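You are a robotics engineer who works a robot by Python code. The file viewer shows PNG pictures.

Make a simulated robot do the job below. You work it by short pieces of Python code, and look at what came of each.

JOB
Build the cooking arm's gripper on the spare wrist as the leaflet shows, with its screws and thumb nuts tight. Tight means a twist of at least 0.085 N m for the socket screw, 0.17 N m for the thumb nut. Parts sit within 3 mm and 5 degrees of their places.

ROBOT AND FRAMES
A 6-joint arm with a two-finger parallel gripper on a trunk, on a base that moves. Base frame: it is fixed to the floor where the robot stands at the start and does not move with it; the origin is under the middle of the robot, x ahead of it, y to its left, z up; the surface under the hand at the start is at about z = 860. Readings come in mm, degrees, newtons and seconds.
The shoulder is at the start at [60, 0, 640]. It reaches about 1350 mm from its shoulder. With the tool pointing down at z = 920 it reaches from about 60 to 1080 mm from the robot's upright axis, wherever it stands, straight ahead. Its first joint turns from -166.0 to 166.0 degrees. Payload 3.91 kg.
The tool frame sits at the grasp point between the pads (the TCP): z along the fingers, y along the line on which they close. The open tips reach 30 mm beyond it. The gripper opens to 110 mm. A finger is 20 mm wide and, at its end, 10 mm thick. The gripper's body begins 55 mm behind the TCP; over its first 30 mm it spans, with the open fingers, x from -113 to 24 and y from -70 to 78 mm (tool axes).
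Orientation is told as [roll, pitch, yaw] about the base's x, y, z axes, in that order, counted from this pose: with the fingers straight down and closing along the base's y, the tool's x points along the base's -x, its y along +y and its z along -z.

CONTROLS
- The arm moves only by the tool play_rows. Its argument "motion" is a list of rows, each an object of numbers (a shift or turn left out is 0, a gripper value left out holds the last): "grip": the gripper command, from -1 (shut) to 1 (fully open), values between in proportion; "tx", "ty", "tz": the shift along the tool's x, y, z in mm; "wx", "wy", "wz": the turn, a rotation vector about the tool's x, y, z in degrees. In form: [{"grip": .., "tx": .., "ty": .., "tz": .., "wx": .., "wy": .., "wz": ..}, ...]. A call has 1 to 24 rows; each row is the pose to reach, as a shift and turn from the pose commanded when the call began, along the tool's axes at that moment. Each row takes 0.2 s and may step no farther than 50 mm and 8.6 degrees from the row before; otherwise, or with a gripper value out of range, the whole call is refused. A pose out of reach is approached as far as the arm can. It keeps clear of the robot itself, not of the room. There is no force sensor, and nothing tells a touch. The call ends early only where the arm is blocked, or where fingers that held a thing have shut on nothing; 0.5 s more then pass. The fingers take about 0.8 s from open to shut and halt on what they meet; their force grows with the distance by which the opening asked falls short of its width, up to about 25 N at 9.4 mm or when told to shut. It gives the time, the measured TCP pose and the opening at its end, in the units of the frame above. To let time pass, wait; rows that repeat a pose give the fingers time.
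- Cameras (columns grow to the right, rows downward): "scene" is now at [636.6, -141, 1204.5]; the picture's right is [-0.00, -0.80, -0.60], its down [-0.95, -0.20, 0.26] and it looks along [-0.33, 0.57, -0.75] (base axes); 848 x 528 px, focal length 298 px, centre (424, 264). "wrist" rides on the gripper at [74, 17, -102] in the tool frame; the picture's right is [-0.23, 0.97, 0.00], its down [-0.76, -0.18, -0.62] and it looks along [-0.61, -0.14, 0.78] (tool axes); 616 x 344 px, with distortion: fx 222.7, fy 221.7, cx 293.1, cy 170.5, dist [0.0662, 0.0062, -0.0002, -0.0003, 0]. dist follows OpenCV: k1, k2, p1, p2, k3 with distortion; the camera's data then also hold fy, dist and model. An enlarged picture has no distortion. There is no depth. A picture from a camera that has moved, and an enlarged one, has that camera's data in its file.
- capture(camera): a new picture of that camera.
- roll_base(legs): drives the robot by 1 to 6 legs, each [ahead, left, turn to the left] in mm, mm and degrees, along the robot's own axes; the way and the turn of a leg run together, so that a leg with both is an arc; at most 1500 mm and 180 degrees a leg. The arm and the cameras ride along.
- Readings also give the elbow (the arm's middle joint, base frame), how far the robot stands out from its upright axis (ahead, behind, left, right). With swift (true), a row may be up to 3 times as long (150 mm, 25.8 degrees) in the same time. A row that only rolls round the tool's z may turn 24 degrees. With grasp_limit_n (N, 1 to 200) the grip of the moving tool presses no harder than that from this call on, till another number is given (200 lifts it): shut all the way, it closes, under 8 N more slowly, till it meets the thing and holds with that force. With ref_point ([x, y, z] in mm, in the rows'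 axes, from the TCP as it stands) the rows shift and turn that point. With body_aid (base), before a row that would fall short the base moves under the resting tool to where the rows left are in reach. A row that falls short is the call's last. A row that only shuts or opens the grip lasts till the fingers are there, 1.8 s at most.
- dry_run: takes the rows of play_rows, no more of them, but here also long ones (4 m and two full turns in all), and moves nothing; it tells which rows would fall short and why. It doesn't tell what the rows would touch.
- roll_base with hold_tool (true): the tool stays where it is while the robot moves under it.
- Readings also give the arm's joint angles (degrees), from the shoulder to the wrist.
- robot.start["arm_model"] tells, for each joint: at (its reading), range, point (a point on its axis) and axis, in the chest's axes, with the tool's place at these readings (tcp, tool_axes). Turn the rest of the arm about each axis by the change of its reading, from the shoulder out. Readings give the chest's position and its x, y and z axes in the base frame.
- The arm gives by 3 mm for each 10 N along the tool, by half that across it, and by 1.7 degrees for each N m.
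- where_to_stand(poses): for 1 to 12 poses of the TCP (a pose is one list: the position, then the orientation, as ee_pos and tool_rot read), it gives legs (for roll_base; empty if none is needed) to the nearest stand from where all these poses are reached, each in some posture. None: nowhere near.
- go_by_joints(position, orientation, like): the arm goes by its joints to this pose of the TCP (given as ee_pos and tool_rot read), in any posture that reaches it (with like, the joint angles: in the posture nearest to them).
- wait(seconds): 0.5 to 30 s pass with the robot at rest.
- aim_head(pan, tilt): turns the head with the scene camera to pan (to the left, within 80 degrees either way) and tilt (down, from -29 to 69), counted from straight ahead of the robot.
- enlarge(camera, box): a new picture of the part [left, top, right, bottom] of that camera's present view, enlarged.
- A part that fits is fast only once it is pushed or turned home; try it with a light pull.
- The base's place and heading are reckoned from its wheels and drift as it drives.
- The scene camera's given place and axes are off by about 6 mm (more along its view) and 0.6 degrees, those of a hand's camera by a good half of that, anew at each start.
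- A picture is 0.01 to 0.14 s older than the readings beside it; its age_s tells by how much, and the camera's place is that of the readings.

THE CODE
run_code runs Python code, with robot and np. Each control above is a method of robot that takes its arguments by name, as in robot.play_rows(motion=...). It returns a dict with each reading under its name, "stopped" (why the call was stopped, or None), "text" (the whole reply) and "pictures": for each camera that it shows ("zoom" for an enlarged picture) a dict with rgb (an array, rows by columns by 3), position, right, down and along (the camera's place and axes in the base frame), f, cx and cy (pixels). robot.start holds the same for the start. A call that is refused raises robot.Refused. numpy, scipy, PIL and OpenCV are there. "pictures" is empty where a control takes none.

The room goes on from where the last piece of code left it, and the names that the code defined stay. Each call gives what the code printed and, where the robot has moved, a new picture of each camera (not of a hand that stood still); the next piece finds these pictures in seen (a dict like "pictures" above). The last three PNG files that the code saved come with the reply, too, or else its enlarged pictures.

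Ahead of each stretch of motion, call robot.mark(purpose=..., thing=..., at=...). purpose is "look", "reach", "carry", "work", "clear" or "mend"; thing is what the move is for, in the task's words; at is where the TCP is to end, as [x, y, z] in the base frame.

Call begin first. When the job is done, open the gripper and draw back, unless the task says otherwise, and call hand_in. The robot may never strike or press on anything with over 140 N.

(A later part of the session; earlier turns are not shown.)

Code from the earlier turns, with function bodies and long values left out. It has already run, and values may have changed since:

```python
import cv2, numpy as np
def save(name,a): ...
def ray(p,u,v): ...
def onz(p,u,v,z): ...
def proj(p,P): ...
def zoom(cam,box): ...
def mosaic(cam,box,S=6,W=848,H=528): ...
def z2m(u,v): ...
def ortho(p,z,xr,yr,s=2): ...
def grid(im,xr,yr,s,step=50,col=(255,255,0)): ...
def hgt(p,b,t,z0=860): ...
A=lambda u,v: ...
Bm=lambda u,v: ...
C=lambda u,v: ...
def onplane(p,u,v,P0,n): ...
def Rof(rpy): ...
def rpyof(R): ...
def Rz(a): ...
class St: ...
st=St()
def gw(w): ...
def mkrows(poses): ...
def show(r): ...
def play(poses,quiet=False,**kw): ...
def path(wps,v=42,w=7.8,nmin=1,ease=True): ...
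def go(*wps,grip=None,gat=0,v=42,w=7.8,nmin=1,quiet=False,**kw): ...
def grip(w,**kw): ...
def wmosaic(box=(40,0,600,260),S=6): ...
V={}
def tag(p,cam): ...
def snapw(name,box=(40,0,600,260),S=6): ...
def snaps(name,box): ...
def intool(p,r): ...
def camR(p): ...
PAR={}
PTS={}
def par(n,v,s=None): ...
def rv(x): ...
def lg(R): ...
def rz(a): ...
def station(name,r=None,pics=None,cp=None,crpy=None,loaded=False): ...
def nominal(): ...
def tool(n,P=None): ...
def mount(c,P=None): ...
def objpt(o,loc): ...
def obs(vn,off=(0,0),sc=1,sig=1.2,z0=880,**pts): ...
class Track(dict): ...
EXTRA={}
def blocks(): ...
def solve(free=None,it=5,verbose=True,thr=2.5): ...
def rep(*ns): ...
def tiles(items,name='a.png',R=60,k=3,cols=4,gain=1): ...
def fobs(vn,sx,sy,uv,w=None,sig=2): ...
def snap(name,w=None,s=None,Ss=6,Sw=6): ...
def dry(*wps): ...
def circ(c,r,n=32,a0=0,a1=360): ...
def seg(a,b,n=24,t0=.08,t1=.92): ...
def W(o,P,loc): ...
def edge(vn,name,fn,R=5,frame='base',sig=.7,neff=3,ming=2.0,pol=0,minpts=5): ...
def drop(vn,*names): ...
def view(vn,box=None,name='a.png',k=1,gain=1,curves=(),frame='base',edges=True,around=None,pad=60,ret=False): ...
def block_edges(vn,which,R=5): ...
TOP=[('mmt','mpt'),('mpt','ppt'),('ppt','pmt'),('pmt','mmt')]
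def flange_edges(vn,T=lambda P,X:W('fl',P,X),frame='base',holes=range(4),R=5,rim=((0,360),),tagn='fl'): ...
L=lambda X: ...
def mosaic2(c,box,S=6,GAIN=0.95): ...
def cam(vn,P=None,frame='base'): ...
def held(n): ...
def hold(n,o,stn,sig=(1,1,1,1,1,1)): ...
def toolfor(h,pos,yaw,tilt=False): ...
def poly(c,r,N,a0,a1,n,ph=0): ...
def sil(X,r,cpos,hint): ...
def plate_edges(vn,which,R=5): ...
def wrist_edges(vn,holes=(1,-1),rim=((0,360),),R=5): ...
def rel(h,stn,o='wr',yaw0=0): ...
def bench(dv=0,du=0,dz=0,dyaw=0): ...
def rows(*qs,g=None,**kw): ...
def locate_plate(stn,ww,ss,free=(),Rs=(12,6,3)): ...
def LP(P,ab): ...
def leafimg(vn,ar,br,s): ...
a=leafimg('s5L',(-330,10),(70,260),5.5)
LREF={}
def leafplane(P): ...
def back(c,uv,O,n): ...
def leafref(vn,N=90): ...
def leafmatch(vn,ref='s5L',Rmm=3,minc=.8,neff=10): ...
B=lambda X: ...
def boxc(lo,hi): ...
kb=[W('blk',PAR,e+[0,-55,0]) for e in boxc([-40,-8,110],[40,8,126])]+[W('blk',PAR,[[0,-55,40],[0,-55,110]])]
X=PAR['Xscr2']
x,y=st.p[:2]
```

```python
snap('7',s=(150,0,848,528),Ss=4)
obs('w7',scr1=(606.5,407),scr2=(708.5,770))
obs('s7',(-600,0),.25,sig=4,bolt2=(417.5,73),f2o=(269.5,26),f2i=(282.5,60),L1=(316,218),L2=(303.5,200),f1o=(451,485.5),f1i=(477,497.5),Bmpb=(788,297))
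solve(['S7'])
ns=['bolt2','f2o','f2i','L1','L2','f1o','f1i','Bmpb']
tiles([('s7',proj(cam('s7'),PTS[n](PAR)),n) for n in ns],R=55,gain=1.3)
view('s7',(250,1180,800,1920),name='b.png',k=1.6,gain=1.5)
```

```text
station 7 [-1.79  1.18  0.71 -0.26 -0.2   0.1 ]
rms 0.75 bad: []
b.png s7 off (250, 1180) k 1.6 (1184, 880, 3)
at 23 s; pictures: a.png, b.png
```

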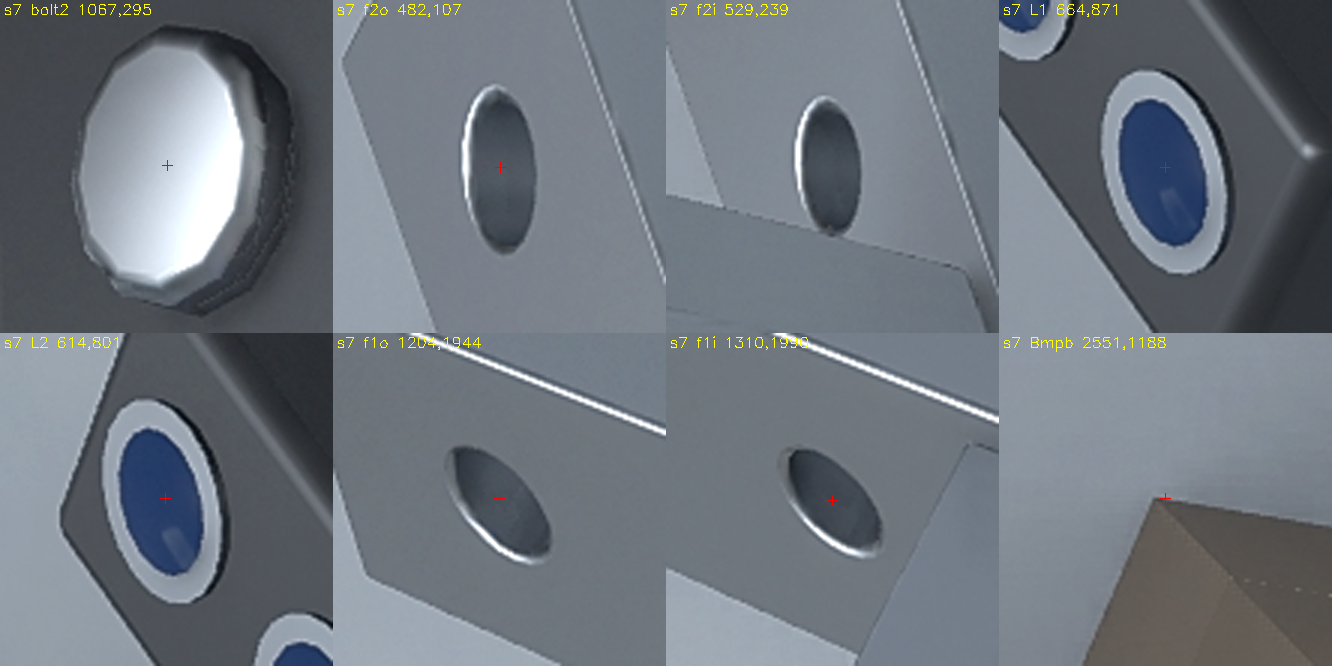

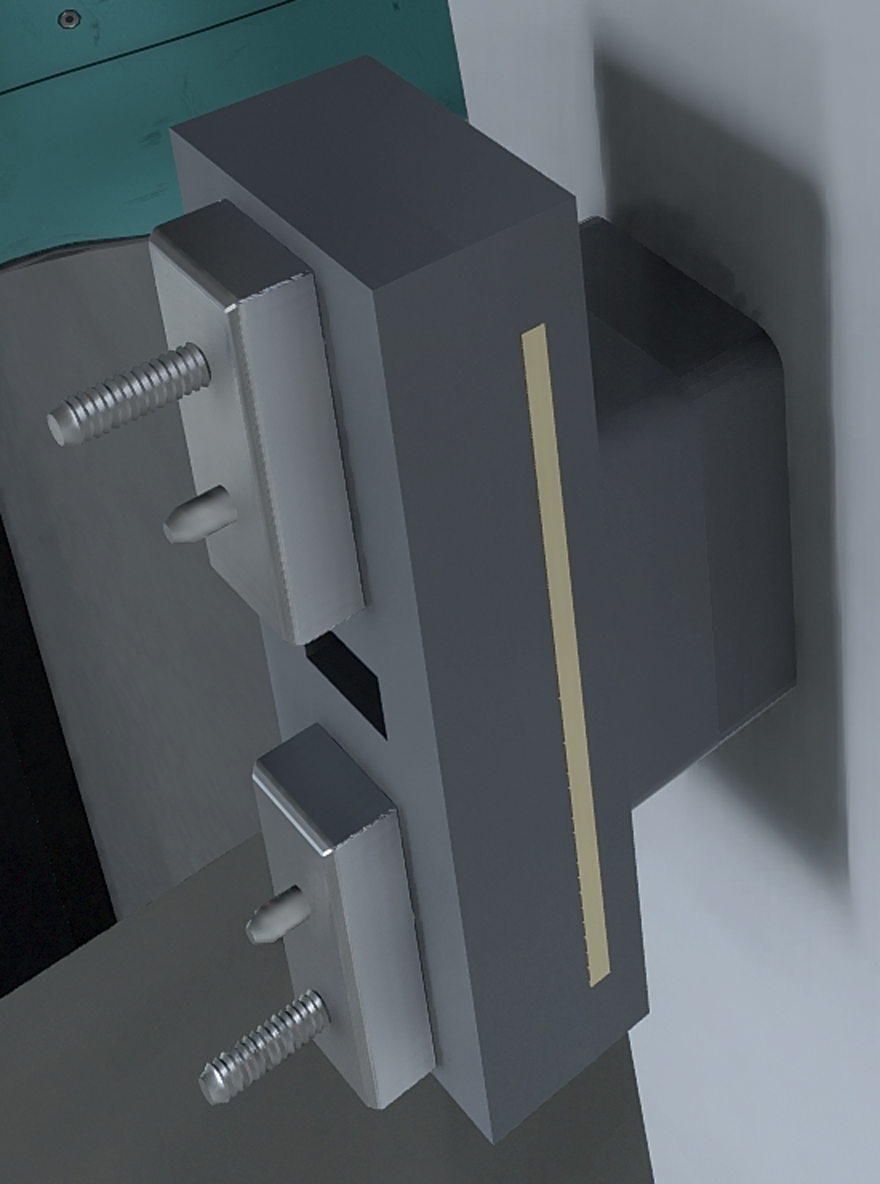

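```python
obs('s7',bolt2=(1065.7,294.5),f2o=(481.7,107.7),f2i=(528,239),L1=(663.3,872.8),L2=(612.5,802.2),f1o=(1203.8,1946),f1i=(1309.7,1990.5),Bmpb=(2547.3,1188))
par('bo',[322,60,94]); par('bd',[75,24,45,72]); par('bs',[58,100,36,90]); par('bsl',[6,11])
for sx,a in((1,'p'),(-1,'m')):
    PTS['stud'+a]=objpt('bo',lambda P,sx=sx:[sx*P['bs'][0],0,P['bs'][1]]); PTS['pin'+a]=objpt('bo',lambda P,sx=sx:[sx*P['bs'][2],0,P['bs'][3]])
    for sy,b in((1,'p'),(-1,'m')):
        PTS['slot'+a+b]=objpt('bo',lambda P,sx=sx,sy=sy:[sx*P['bsl'][0],sy*P['bsl'][1],P['bd'][3]])
        for k,c in((3,'t'),(2,'b')): PTS['G'+a+b+c]=objpt('bo',lambda P,sx=sx,sy=sy,k=k:[sx*P['bd'][0],sy*P['bd'][1],P['bd'][k]])
obs('s7',(250,1180),1.6,Gpmt=(373,291),Gppt=(170,127),Gpmb=(575,197),Gppb=(366,55),Gmmt=(495,1145),Gmmb=(649,1012),studp=(56,430),pinp=(170,533),pinm=(253,933),studm=(208,1090),slotmm=(387,740))
obs('s0',(800,1150),Gpmt=(220,793),Gpmb=(283,743),Gmmt=(772,1019),Gmmb=(821,950),Gmpt=(772,1215),studp=(215,956),pinp=(311,966),pinm=(569,1089),studm=(638,1162),slotpm=(448,936),slotmm=(489,954),slotmp=(494,1033),slotpp=(453,1013))
solve(['bo','bd','bs','bsl'],it=8); solve()
rep('S7','Cscene','Dscene','Cwrist','fing','bo','bd','bs','bsl','Xscr2','Xscr1','wr','zt')
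def intool_(X,stn): p,R=tool(stn); return R.T@(np.array(X)-p)
print(intool_(PAR['Xscr2'],'7'))
def corr(X,loc,stn):
    p,R=tool(stn); return np.array(X)-(p+R@np.array(loc,float))
d=corr(PAR['Xscr2'],[0,0,23.7],'7'); print(d)
r=go(np.r_[st.p+d*[1,1,.5],st.rpy],np.r_[st.p+d,st.rpy],nmin=3)
r=grip(0)
snap('8',w=(236,90,340,200)); view('w8',k=1.5,gain=1.6)
```

```text
rms 0.83 bad: []
rms 0.75 bad: []
S7 [-1.65  0.75  0.43 -0.24 -0.22  0.07] +- [0.23 0.25 0.16 0.05 0.05 0.03]
Cscene [ 7.9   5.85  2.33  0.28 -0.17  0.38  0.02] +- [0.16 0.16 0.36 0.03 0.03 0.05 0.05]
Dscene [-0.6   1.64 -0.   -0.    0.   -0.  ] +- [0.09 0.08 0.01 0.02 0.03 0.01]
Cwrist [-4.04  2.29  2.38  0.1  -0.23  0.22 -0.02] +- [0.2  0.18 0.37 0.03 0.04 0.05 0.06]
fing [ 9.72  0.89 29.96  0.24 -0.09] +- [0.1  0.13 0.2  0.19 0.14]
bo [316.72  50.65  94.55] +- [0.27 0.28 0.09]
bd [75.93 24.97 29.91 55.75] +- [0.11 0.12 0.25 0.22]
bs [57.97 81.47 35.87 72.2 ] +- [0.16 0.24 0.17 0.25]
bsl [ 5.78 10.91] +- [0.15 0.16]
Xscr2 [593.41 230.33 913.32] +- [0.16 0.17 0.42]
Xscr1 [600.93 191.04 912.97] +- [0.17 0.16 0.45]
wr [390.36 390.61  10.64] +- [0.22 0.23 0.05]
zt [860.07] +- [0.39]
[ 0.21 -0.64 39.12]
[  0.73  -0.15 -15.41]
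t 24.4 pos [595.2, 230.4, 936.2] rot [-0.1, 0.3, 100.8] w 29.5 j6 -77.2 | cmd [594.97 229.68 936.59] [  0.     0.   100.65] d [ 0.23  0.72 -0.39] 
t 24.9 pos [595.2, 230.6, 935.9] rot [-0.1, 0.3, 100.8] w 8.3 j6 -77.1 | cmd [594.97 229.68 936.59] [  0.     0.   100.65] d [ 0.23  0.92 -0.69] 
station 8 [-0.66  1.38 -0.32 -0.3  -0.14  0.08]
a.png w8 off (0, 0) k 1.5 (990, 936, 3)
at 25 s; pictures: scene, wrist, a.png
```

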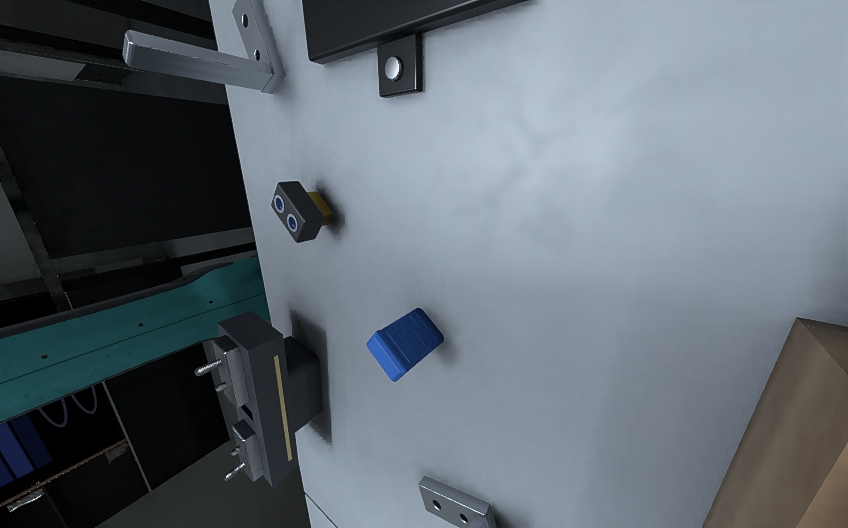

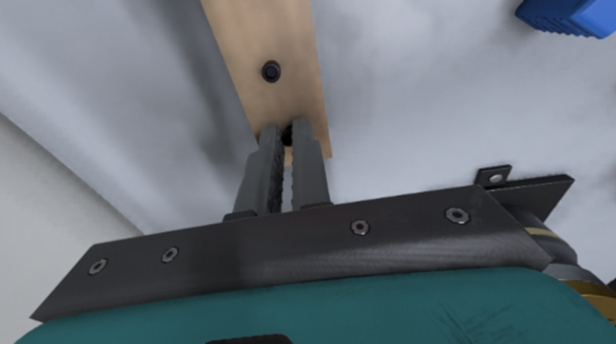

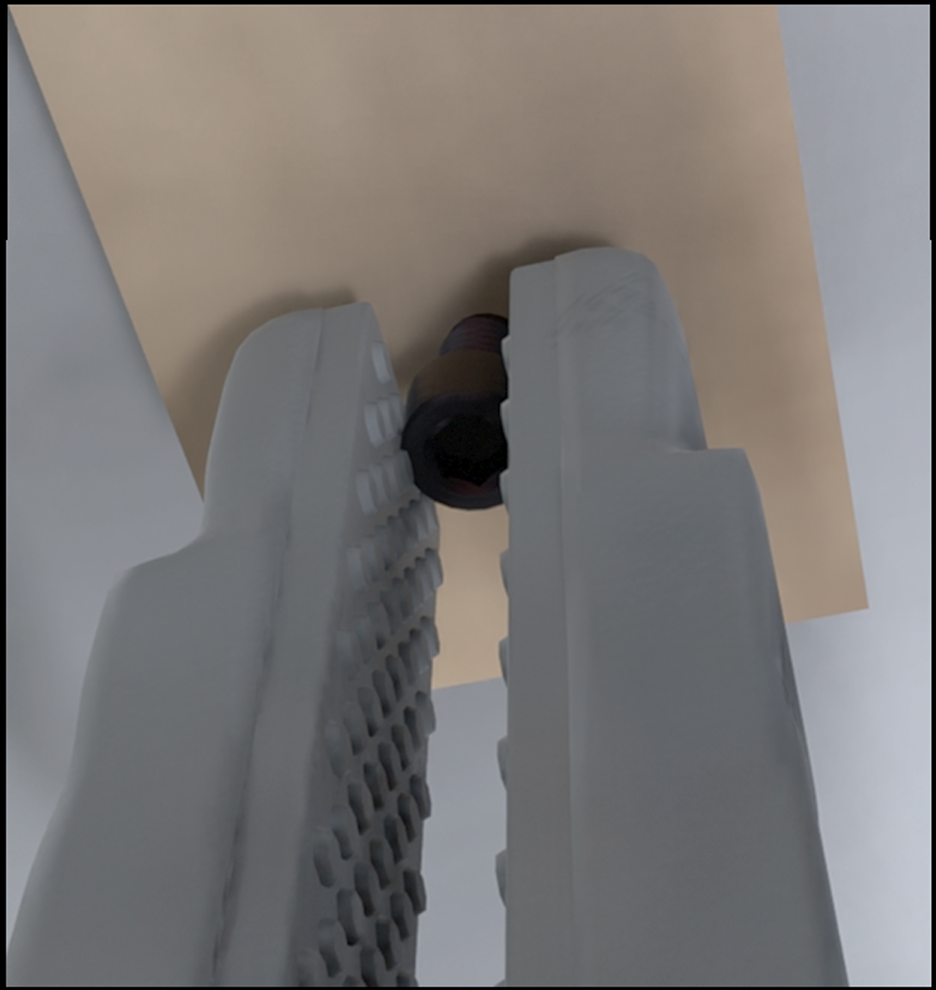

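```python
Hp=W('wr',PAR,[36,0,91]); Hm=W('wr',PAR,[-36,0,91]); print(Hp,Hm)
robot.mark(purpose='carry',thing='socket screw',at=[float(Hp[0]),float(Hp[1]),990])
x,y=st.p[:2]; a=st.rpy[2]
print(dry([x,y,975,a],[520,290,1040,165],[Hp[0]+.3,Hp[1]-1,1010,214]))
r=go([x,y,950,a],[x,y,975,a],[530,280,1035,155],[440,380,1035,205],[Hp[0]+.3,Hp[1]-1,1010,214],w=8.3)
snap('9',w=(160,0,460,200),s=(400,0,848,528),Ss=3); view('w9',gain=1.3)
```

```text
[425.74 397.25 951.07] [354.97 383.96 951.07]
every row is in reach
t 29.1 pos [425.6, 396.0, 1009.3] rot [0.1, -0.3, -146.2] w 8.3 j6 -166.3 | cmd [ 426.04  396.25 1010.  ] [  0.   0. 214.] d [-0.44 -0.25 -0.7 ] 
station 9 [-1.18  0.15 -1.35 -0.21  0.18 -0.19]
a.png w9 off (0, 0) k 1 (1200, 1800, 3)
at 29 s; pictures: scene, wrist, a.png
```

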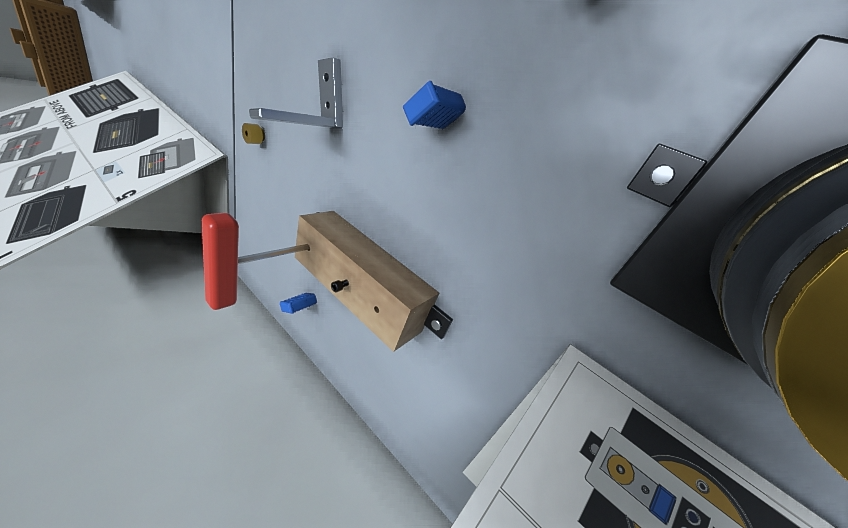

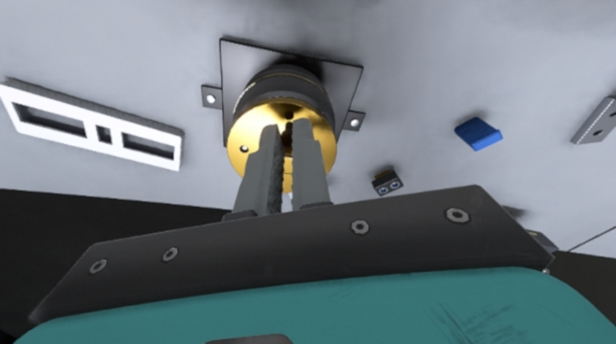

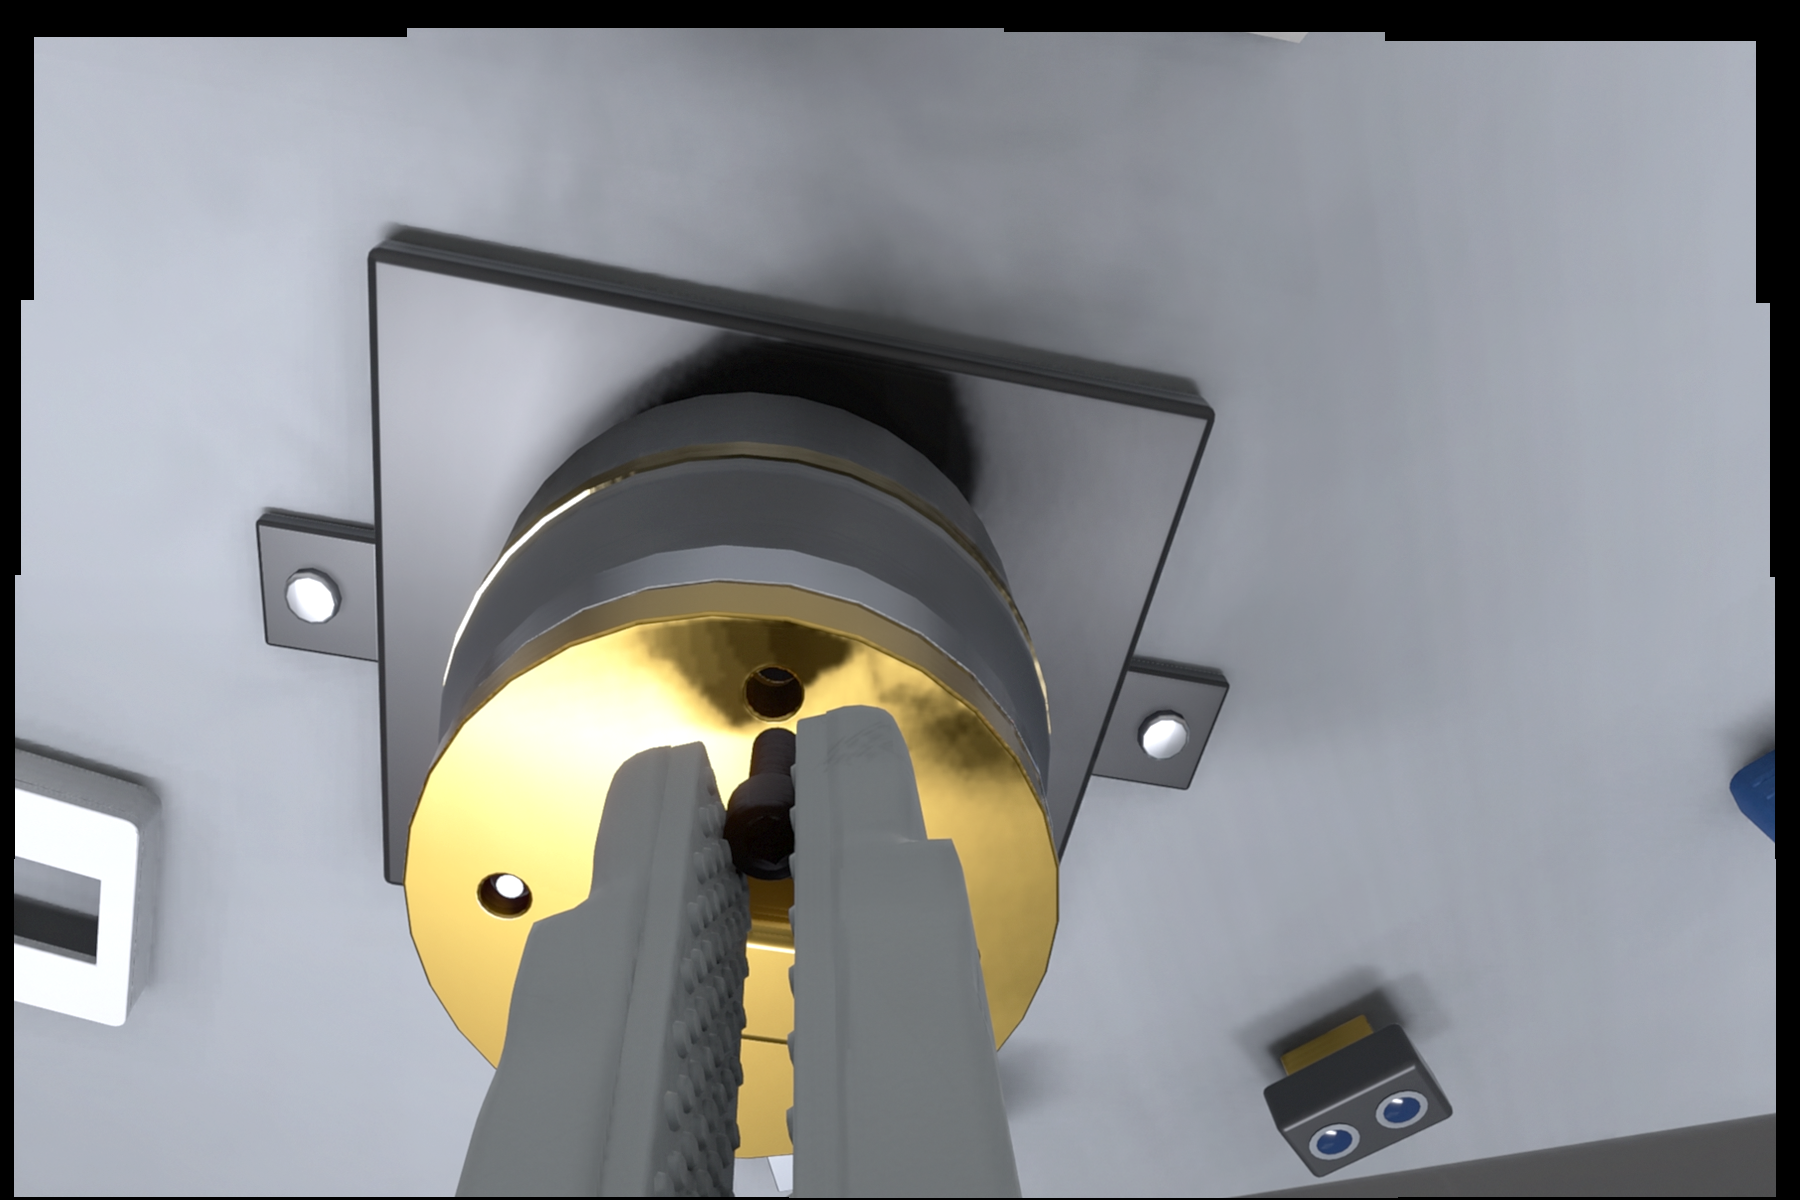

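```python
V['w9b']=tag(mosaic2('wrist',(0,65,200,180)),'wrist'); V['w9b']['stn']='9'
obs('w9',bolt3=(311,599.5),bolt2=(1165,738.5),L1=(1402,1109.5),L2=(1334.5,1141.5),Pp=(509.5,886))
solve(['S9']); print(leafmatch('s9'))
par('fl2',PAR['wr']+[0,0,90],[.5,.5,1]); F2=lambda P,X:W('fl2',P,np.array(X,float)+[0,0,P['wrd'][0]])
def flange_edges(vn,T=F2,frame='base',holes=range(4),R=5,rim=((0,360),),tagn='fl'):
    for i in holes: edge(vn,tagn+'h%d'%i,lambda P,i=i:T(P,circ(rz(90*i)@[P['fld'][i%2],0,P['fld'][2]-.25],P['flr'][1+i%2],24)),R,frame,neff=3,sig=1.3)
    for j,(a0,a1) in enumerate(rim): edge(vn,tagn+'rim%d'%j,lambda P,a0=a0,a1=a1:T(P,poly([0,0,P['fld'][2]-.25],P['flr'][0]+.15,32,a0,a1,int((a1-a0)/3))),R,frame,neff=max(2,6*(a1-a0)/360),sig=1.2)
for R in(6,3):
    plate_edges('w9',[('u',1,.65,.97),('u',-1,.65,.97)],R); flange_edges('w9',holes=(0,3),rim=((-195,45),(85,105)),R=R); flange_edges('s9',holes=(),rim=((-170,-90),),R=R); solve()
rep('S9','fl2','wr','Cwrist')
def cyl_sil(c0,c1,r,cpos,side,n=12):
    c0=np.array(c0,float);c1=np.array(c1,float); a=(c1-c0)/np.linalg.norm(c1-c0); v=cpos-c0; v=v-a*(v@a); D=np.linalg.norm(v); v/=D; w=np.cross(a,v)
    o=r*(v*r/D+side*w*np.sqrt(1-(r/D)**2)); return seg(c0+o,c1+o,n,0,1)
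def screw_curves(x,y,zt,Ls,tilt=(0,0)):
    Rr=rv([tilt[0],tilt[1],0]); T=lambda X:np.array([x,y,zt+3])+(np.array(X,float)-[0,0,3])@Rr.T
    return [T(circ([0,0,0.3],5,41,0,369)),T(circ([0,0,6],5,21,-80,110)),T(circ([0,0,6+Ls],3,21,-80,110))]
print(intool_(W('wr',PAR,[36,0,82]),'9'),intool_(F2(PAR,[0,-36,9]),'9'))
view('w9',(660,630,890,910),k=4,gain=2,frame='tool',curves=screw_curves(0,0,23.4,14))
view('w9b',name='b.png')
```

```text
rms 0.35 bad: []
11
rms 0.76 bad: []
rms 0.76 bad: []
S9 [-1.25  0.72 -1.19 -0.2   0.17 -0.18] +- [0.2  0.19 0.15 0.04 0.05 0.04]
fl2 [389.78 390.57 100.77] +- [0.21 0.2  0.21]
wr [390.41 390.46  10.65] +- [0.19 0.19 0.05]
Cwrist [-4.16  2.25  2.45  0.1  -0.23  0.21 -0.03] +- [0.19 0.17 0.37 0.03 0.03 0.05 0.06]
[ 1.2   0.36 66.76] [ 0.73 -0.15 57.91]
a.png w9 off (660, 630) k 4 (1120, 920, 3)
b.png w9b off (0, 0) k 1 (690, 1200, 3)
at 29 s; pictures: a.png, b.png
```

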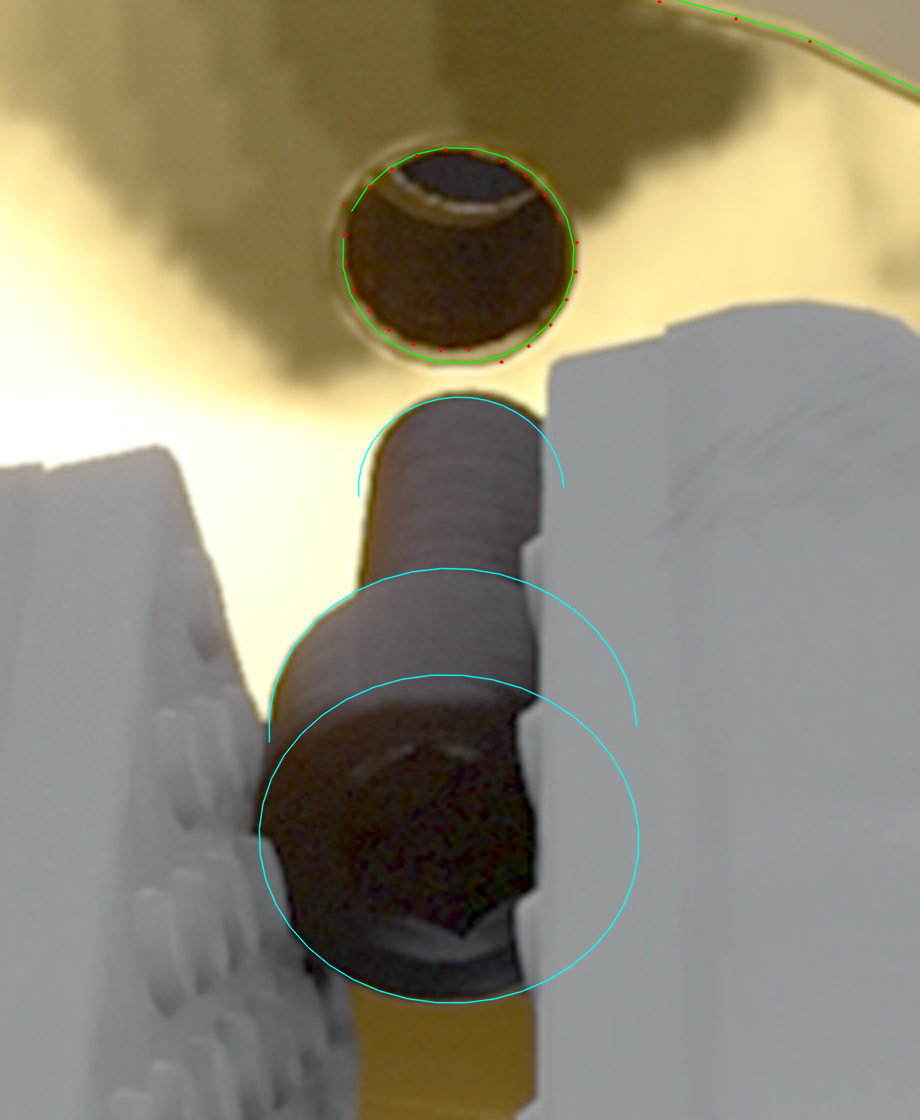

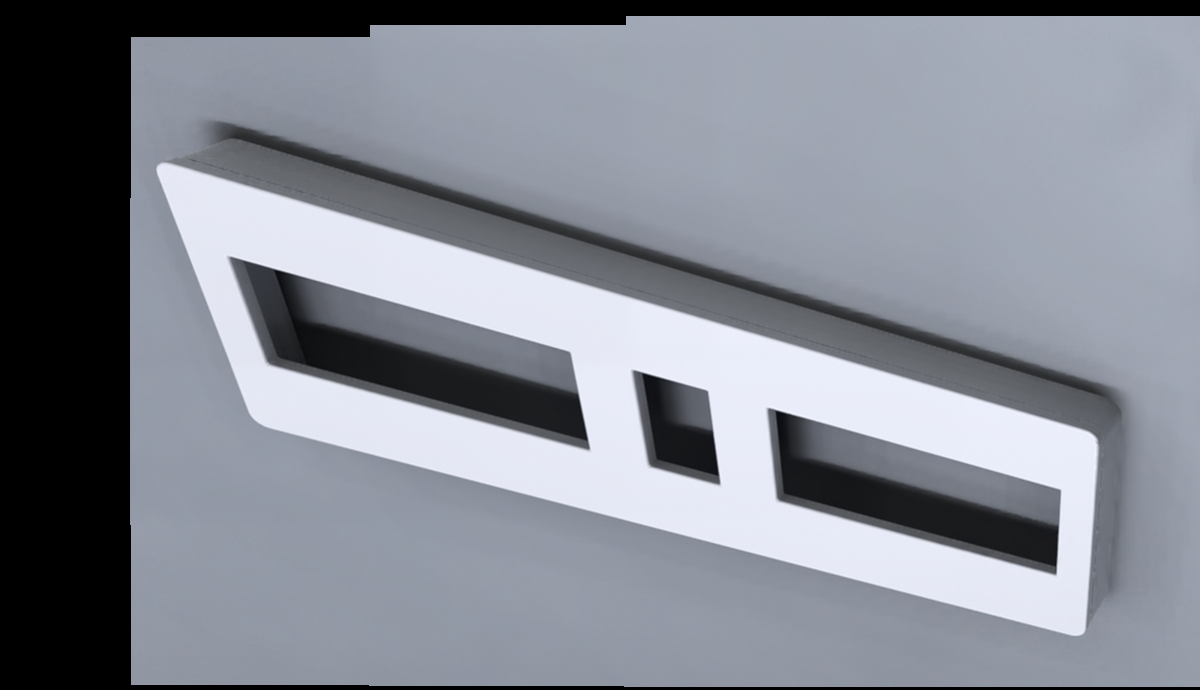

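```python
def toolshift(x=0,y=0,z=0): return np.r_[st.p+Rof(st.rpy)@[x,y,z],st.rpy]
r=rows(*[toolshift(.85,0,z) for z in(4,9,13,17,20,23,24.5)])
def locate(stn,free=(),plw=None,pls=None,flw=None,fls=None,Rs=(10,5,3),leaf=True):
    for R in Rs:
        n=[leafmatch(v) for v in('s'+stn,'w'+stn) if leaf and v in V and R!=Rs[-1]]
        if sum(n)>=5 and R==Rs[0]: solve(['S'+stn],verbose=False)
        if plw: plate_edges('w'+stn,plw,R)
        if pls: plate_edges('s'+stn,pls,R)
        if flw: flange_edges('w'+stn,holes=(),rim=flw,R=R)
        if fls: flange_edges('s'+stn,holes=(),rim=fls,R=R)
        solve(['S'+stn]+list(free),verbose=R==Rs[-1])
    rep('S'+stn)
snap('10',w=(180,10,400,190),s=(500,100,848,528),Ss=3)
locate('10',plw=[('u',1,.7,.97),('u',-1,.7,.97)],flw=((-195,45),),fls=((-170,-90),))
print(intool_(W('wr',PAR,[36,0,91]),'10'))
view('w10',(540,570,770,850),k=4,gain=2,frame='tool',curves=screw_curves(0,0,23.4,14)[:2]+[intool_(X,'10') for X in F2(PAR,circ([0,-36,9],3.6,20))])
```

```text
t 30.7 pos [427.7, 396.5, 985.5] rot [0.0, -0.2, -146.2] w 8.3 j6 -166.4 | cmd [426.74 396.73 985.5 ] [  0.   0. 214.] d [ 0.96 -0.23  0.  ] 
station 10 [-0.48  0.35 -0.14 -0.15  0.17 -0.22]
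rms 0.6 bad: []
S10 [-0.83  0.38 -0.13 -0.15  0.18 -0.25] +- [0.09 0.08 0.09 0.04 0.05 0.03]
[ 0.05 -0.08 34.33]
a.png w10 off (540, 570) k 4 (1120, 920, 3)
at 31 s; pictures: scene, wrist, a.png
```

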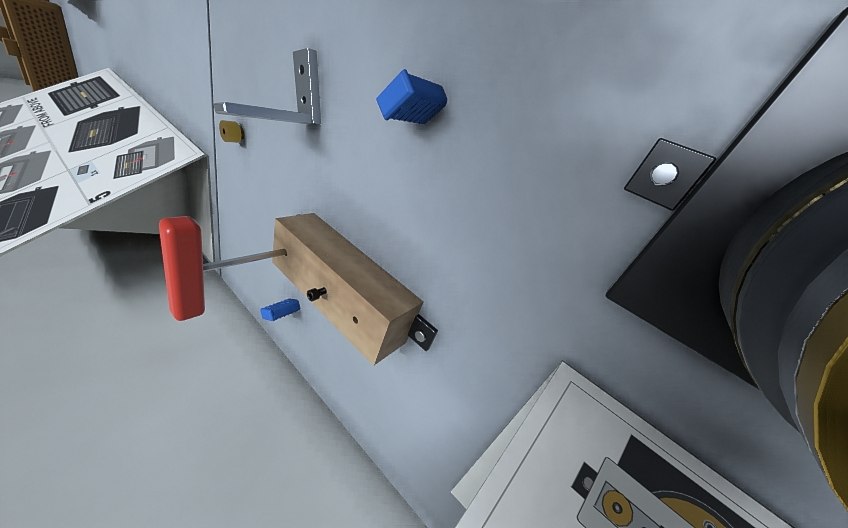

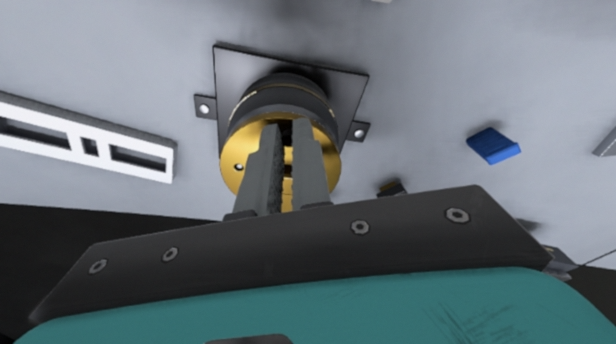

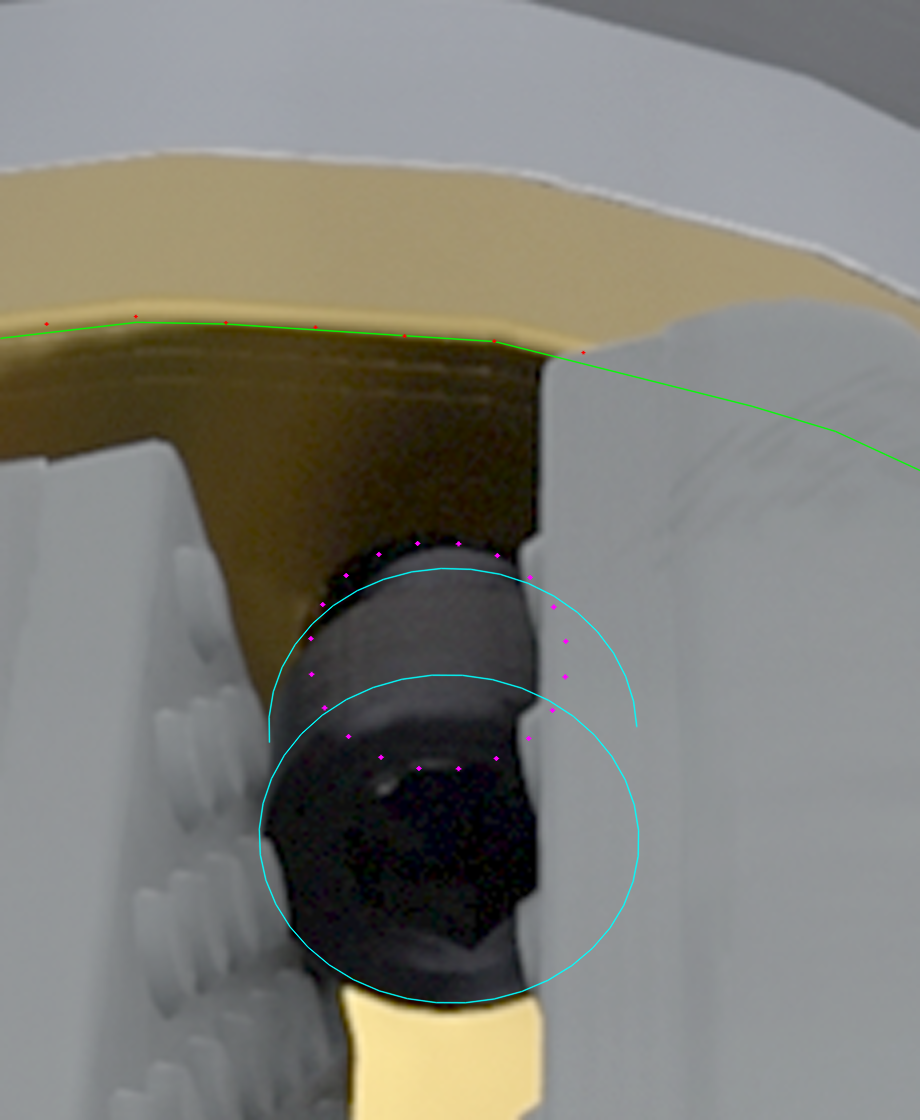

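```python
def spin(dyaw,dz=0,g=None,step=23.9,quiet=False):
    n=int(np.ceil(abs(dyaw)/step)); mot=[]
    for i in range(1,n+1):
        m={'wz':float(-dyaw*i/n)}
        if dz: m['tz']=float(-dz*i/n)
        if g is not None: m['grip']=gw(g)
        mot.append(m)
    r=robot.play_rows(motion=mot); st.last=r; st.p=st.p+[0,0,dz]; st.rpy=st.rpy+[0,0,dyaw]
    if r['stopped']: print(r['text']); raise RuntimeError('stopped')
    if not quiet: show(r)
    return r
robot.mark(purpose='work',thing='socket screw',at=[float(x) for x in st.p])
try: r=spin(-332,-1)
except robot.Refused as e: print('refused',e); r=spin(-332)
snap('11',w=(180,10,520,190),s=(400,100,848,528),Ss=3)
locate('11'); print(intool_(W('wr',PAR,[36,0,91]),'11'))
view('w11',(540,570,770,850),k=4,gain=2,frame='tool',curves=screw_curves(0,0,23.4,14)[:2]+[intool_(X,'11') for X in F2(PAR,circ([0,-36,9],3.6,20))])
```

```text
t 34.0 pos [425.8, 397.6, 983.7] rot [0.0, 0.0, -118.2] w 8.3 j6 165.6 | cmd [426.74 396.73 984.5 ] [   0.    0. -118.] d [-0.94  0.87 -0.8 ] 
station 11 [-0.89  0.93 -0.19  0.01 -0.01 -0.19]
rms 0.16 bad: []
S11 [-0.83  0.49 -0.13 -0.02 -0.02 -0.18] +- [0.11 0.12 0.12 0.05 0.06 0.05]
[-0.15 -0.08 33.32]
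a.png w11 off (540, 570) k 4 (1120, 920, 3)
at 34 s; pictures: scene, wrist, a.png
```

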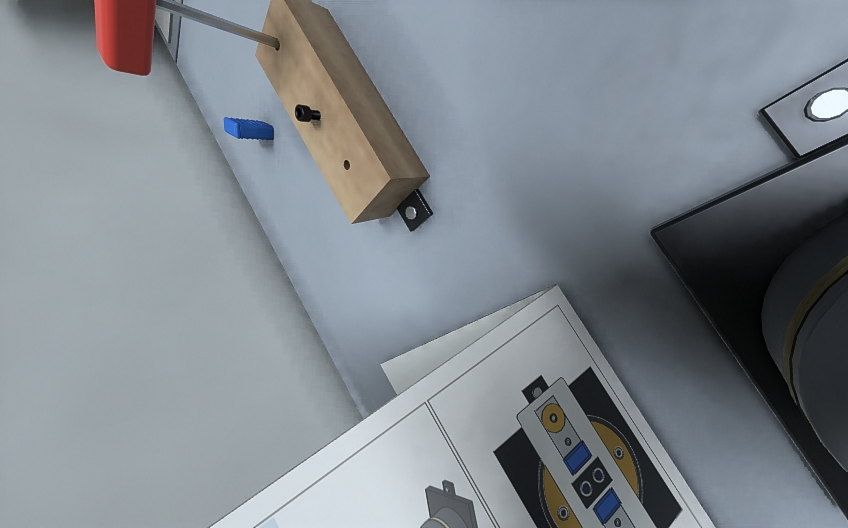

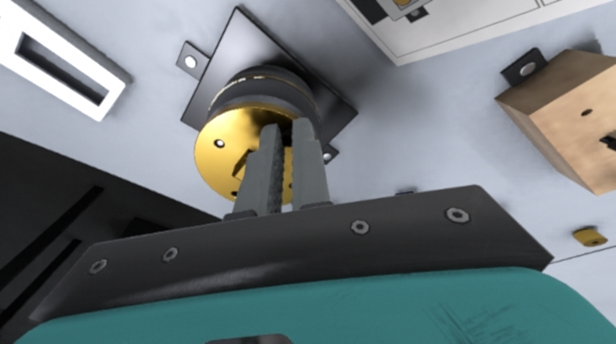

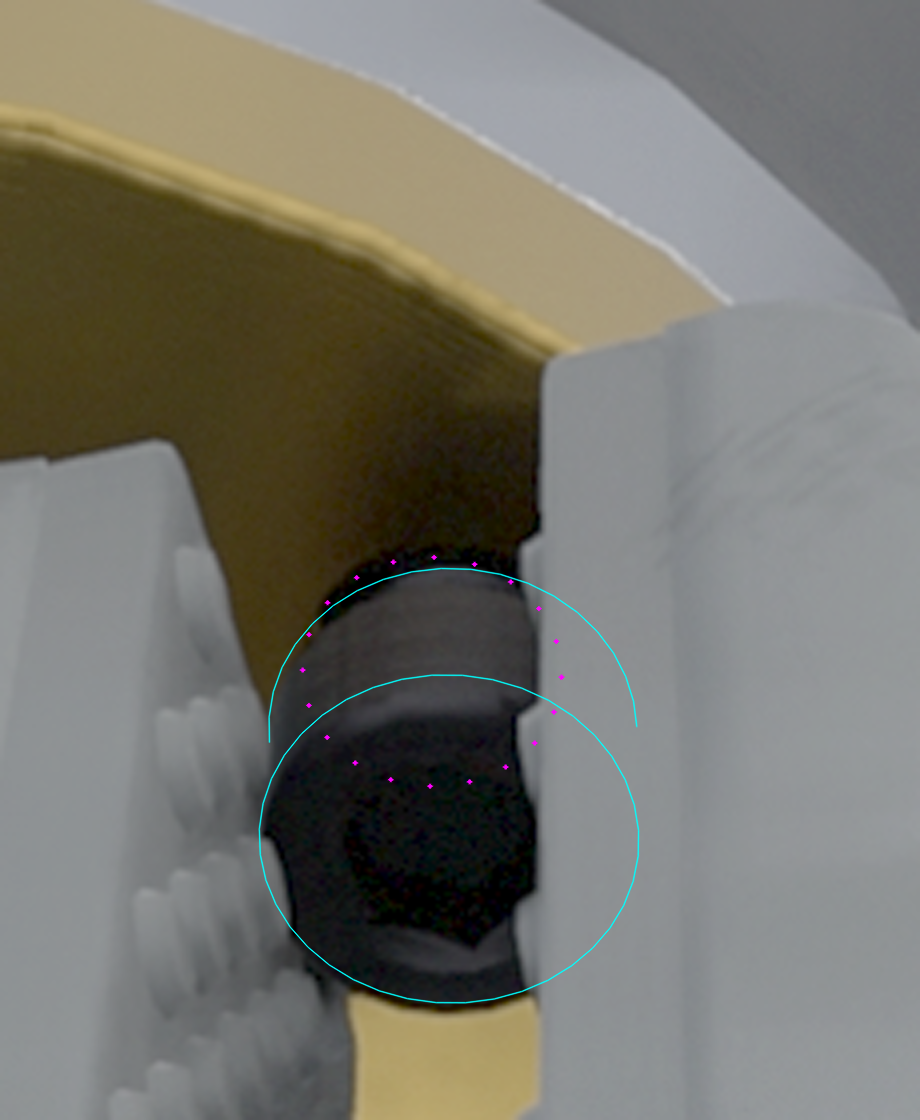

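```python
def gspin(g,dyaw,dz=0,step=23.9,quiet=False):
    n=int(np.ceil(abs(dyaw)/step)); mot=[{'grip':gw(g)}]
    for i in range(1,n+1):
        m={'wz':float(-dyaw*i/n)}
        if dz: m['tz']=float(-dz*i/n)
        mot.append(m)
    r=robot.play_rows(motion=mot); st.last=r; st.p=st.p+[0,0,dz]; st.rpy=st.rpy+[0,0,dyaw]
    if r['stopped']: print(r['text']); raise RuntimeError('stopped')
    if not quiet: show(r)
    return r
def headpic(n=4,box=(272,116,302,152),gain=2.2):
    zs=[zoom('wrist',box) for i in range(n)]; z=zs[0]; im=np.mean([q['rgb'] for q in zs],0); w=im.shape[1]
    return (255*(im[:,w//2-160:w//2+160]/255)**(1/gain)).astype(np.uint8)
HP=[headpic()]
for up in(0,0,.8):
    gspin(17,332,up); gspin(0,-332,-.92); HP.append(headpic())
snap('12',w=(180,10,520,190),s=(400,280,720,528),Ss=3)
locate('12'); print(intool_(W('wr',PAR,[36,0,91]),'12'))
view('w12',(540,570,770,850),k=4,gain=2,frame='tool',curves=screw_curves(0,0,23.4,14)[:2]); save('b.png',np.hstack(HP))
```

```text
t 37.7 pos [428.1, 397.5, 983.3] rot [-0.3, -0.1, -146.0] w 17.8 j6 -166.9 | cmd [426.74 396.73 984.5 ] [  0.   0. 214.] d [ 1.36  0.77 -1.2 ] 
t 41.5 pos [426.2, 396.6, 982.7] rot [0.1, -0.1, -118.1] w 8.8 j6 165.6 | cmd [426.74 396.73 983.58] [   0.    0. -118.] d [-0.54 -0.13 -0.88] 
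t 45.3 pos [427.6, 396.6, 982.8] rot [0.2, -0.2, -145.8] w 17.1 j6 -166.7 | cmd [426.74 396.73 983.58] [  0.   0. 214.] d [ 0.86 -0.13 -0.78] 
t 49.1 pos [425.7, 397.7, 981.6] rot [0.1, -0.1, -118.3] w 8.5 j6 165.7 | cmd [426.74 396.73 982.66] [   0.    0. -118.] d [-1.04  0.97 -1.06] 
t 53.0 pos [426.0, 397.3, 981.7] rot [-0.1, 0.0, -145.9] w 17.5 j6 -166.8 | cmd [426.74 396.73 983.46] [  0.   0. 214.] d [-0.74  0.57 -1.76] 
t 56.8 pos [425.5, 397.3, 981.5] rot [-0.1, -0.1, -118.1] w 8.9 j6 165.5 | cmd [426.74 396.73 982.54] [   0.    0. -118.] d [-1.24  0.57 -1.04] 
station 12 [-0.53  0.53 -1.   -0.04  0.1  -0.11]
rms 0.14 bad: []
S12 [-0.7   0.55 -0.7  -0.01  0.11 -0.11] +- [0.11 0.13 0.12 0.05 0.06 0.05]
[-0.23 -0.09 30.8 ]
a.png w12 off (540, 570) k 4 (1120, 920, 3)
at 57 s; pictures: scene, wrist, a.png, b.png
```

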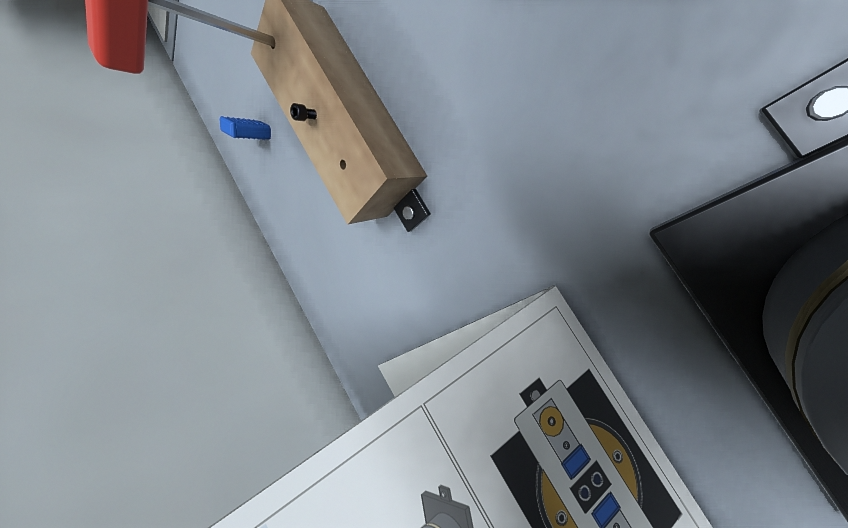

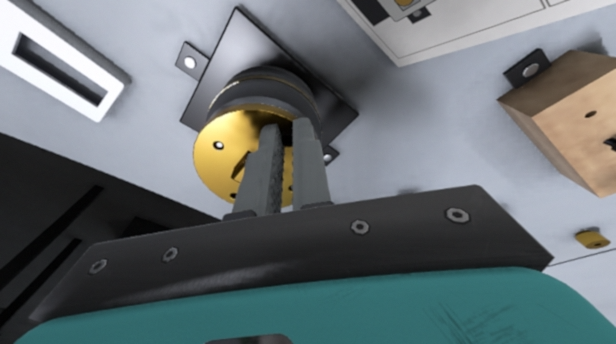

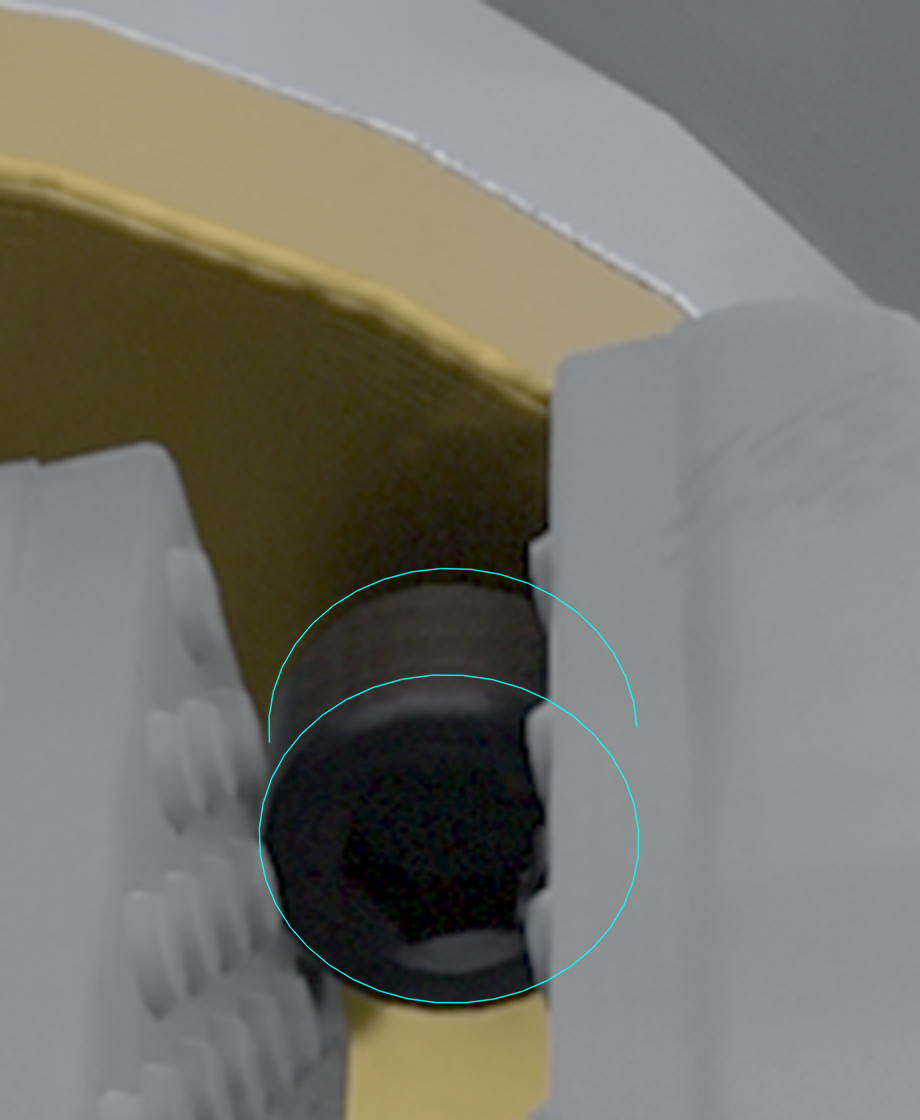

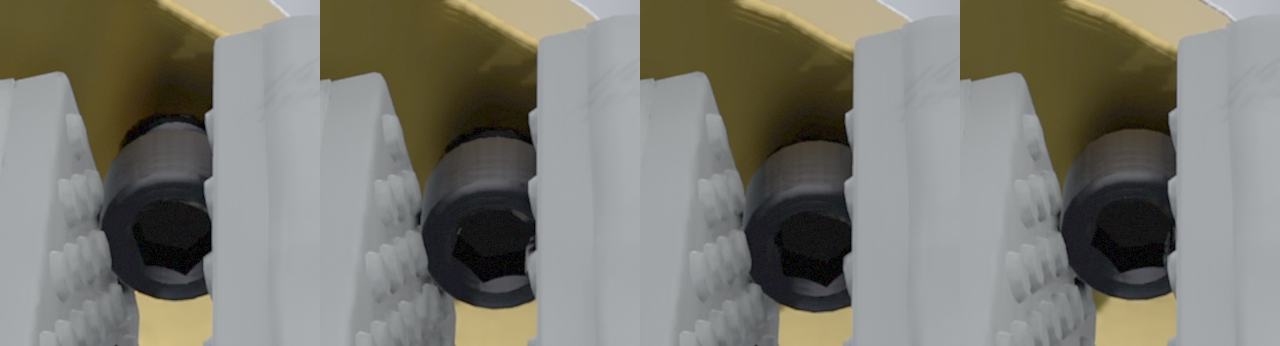

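```python
HP=[]
gspin(17,332,1.2); gspin(0,-332,-.92); HP.append(headpic())
gspin(17,332,.6); HP.append(headpic()); gspin(0,-285,-.6); HP.append(headpic())
snap('13',w=(180,10,520,190),s=(200,180,720,528),Ss=3)
locate('13'); print(intool_(W('wr',PAR,[36,0,91]),'13'))
view('w13',(540,570,770,850),k=4,gain=2,frame='tool',curves=screw_curves(0,0,25,14)[:2]); save('b.png',np.hstack(HP))
```

```text
t 60.8 pos [425.4, 397.0, 983.5] rot [-0.3, -0.1, -145.8] w 16.9 j6 -166.9 | cmd [426.74 396.73 983.74] [  0.   0. 214.] d [-1.34  0.27 -0.24] 
t 64.6 pos [425.5, 397.1, 982.3] rot [0.0, -0.1, -118.0] w 8.6 j6 165.5 | cmd [426.74 396.73 982.82] [   0.    0. -118.] d [-1.24  0.37 -0.52] 
t 68.4 pos [427.1, 396.1, 983.5] rot [-0.1, -0.1, -145.7] w 16.4 j6 -167.1 | cmd [426.74 396.73 983.42] [  0.   0. 214.] d [ 0.36 -0.63  0.08] 
t 72.0 pos [426.0, 396.3, 982.6] rot [-0.2, 0.1, -70.9] w 8.8 j6 118.4 | cmd [426.74 396.73 982.82] [  0.   0. -71.] d [-0.74 -0.43 -0.22] 
station 13 [-0.87 -0.19 -0.72 -0.03  0.18  0.07]
rms 0.47 bad: []
S13 [-0.73  0.03 -0.73 -0.06  0.13  0.05] +- [0.04 0.05 0.06 0.02 0.03 0.02]
[ 0.41 -0.02 31.04]
a.png w13 off (540, 570) k 4 (1120, 920, 3)
at 72 s; pictures: scene, wrist, a.png, b.png
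```

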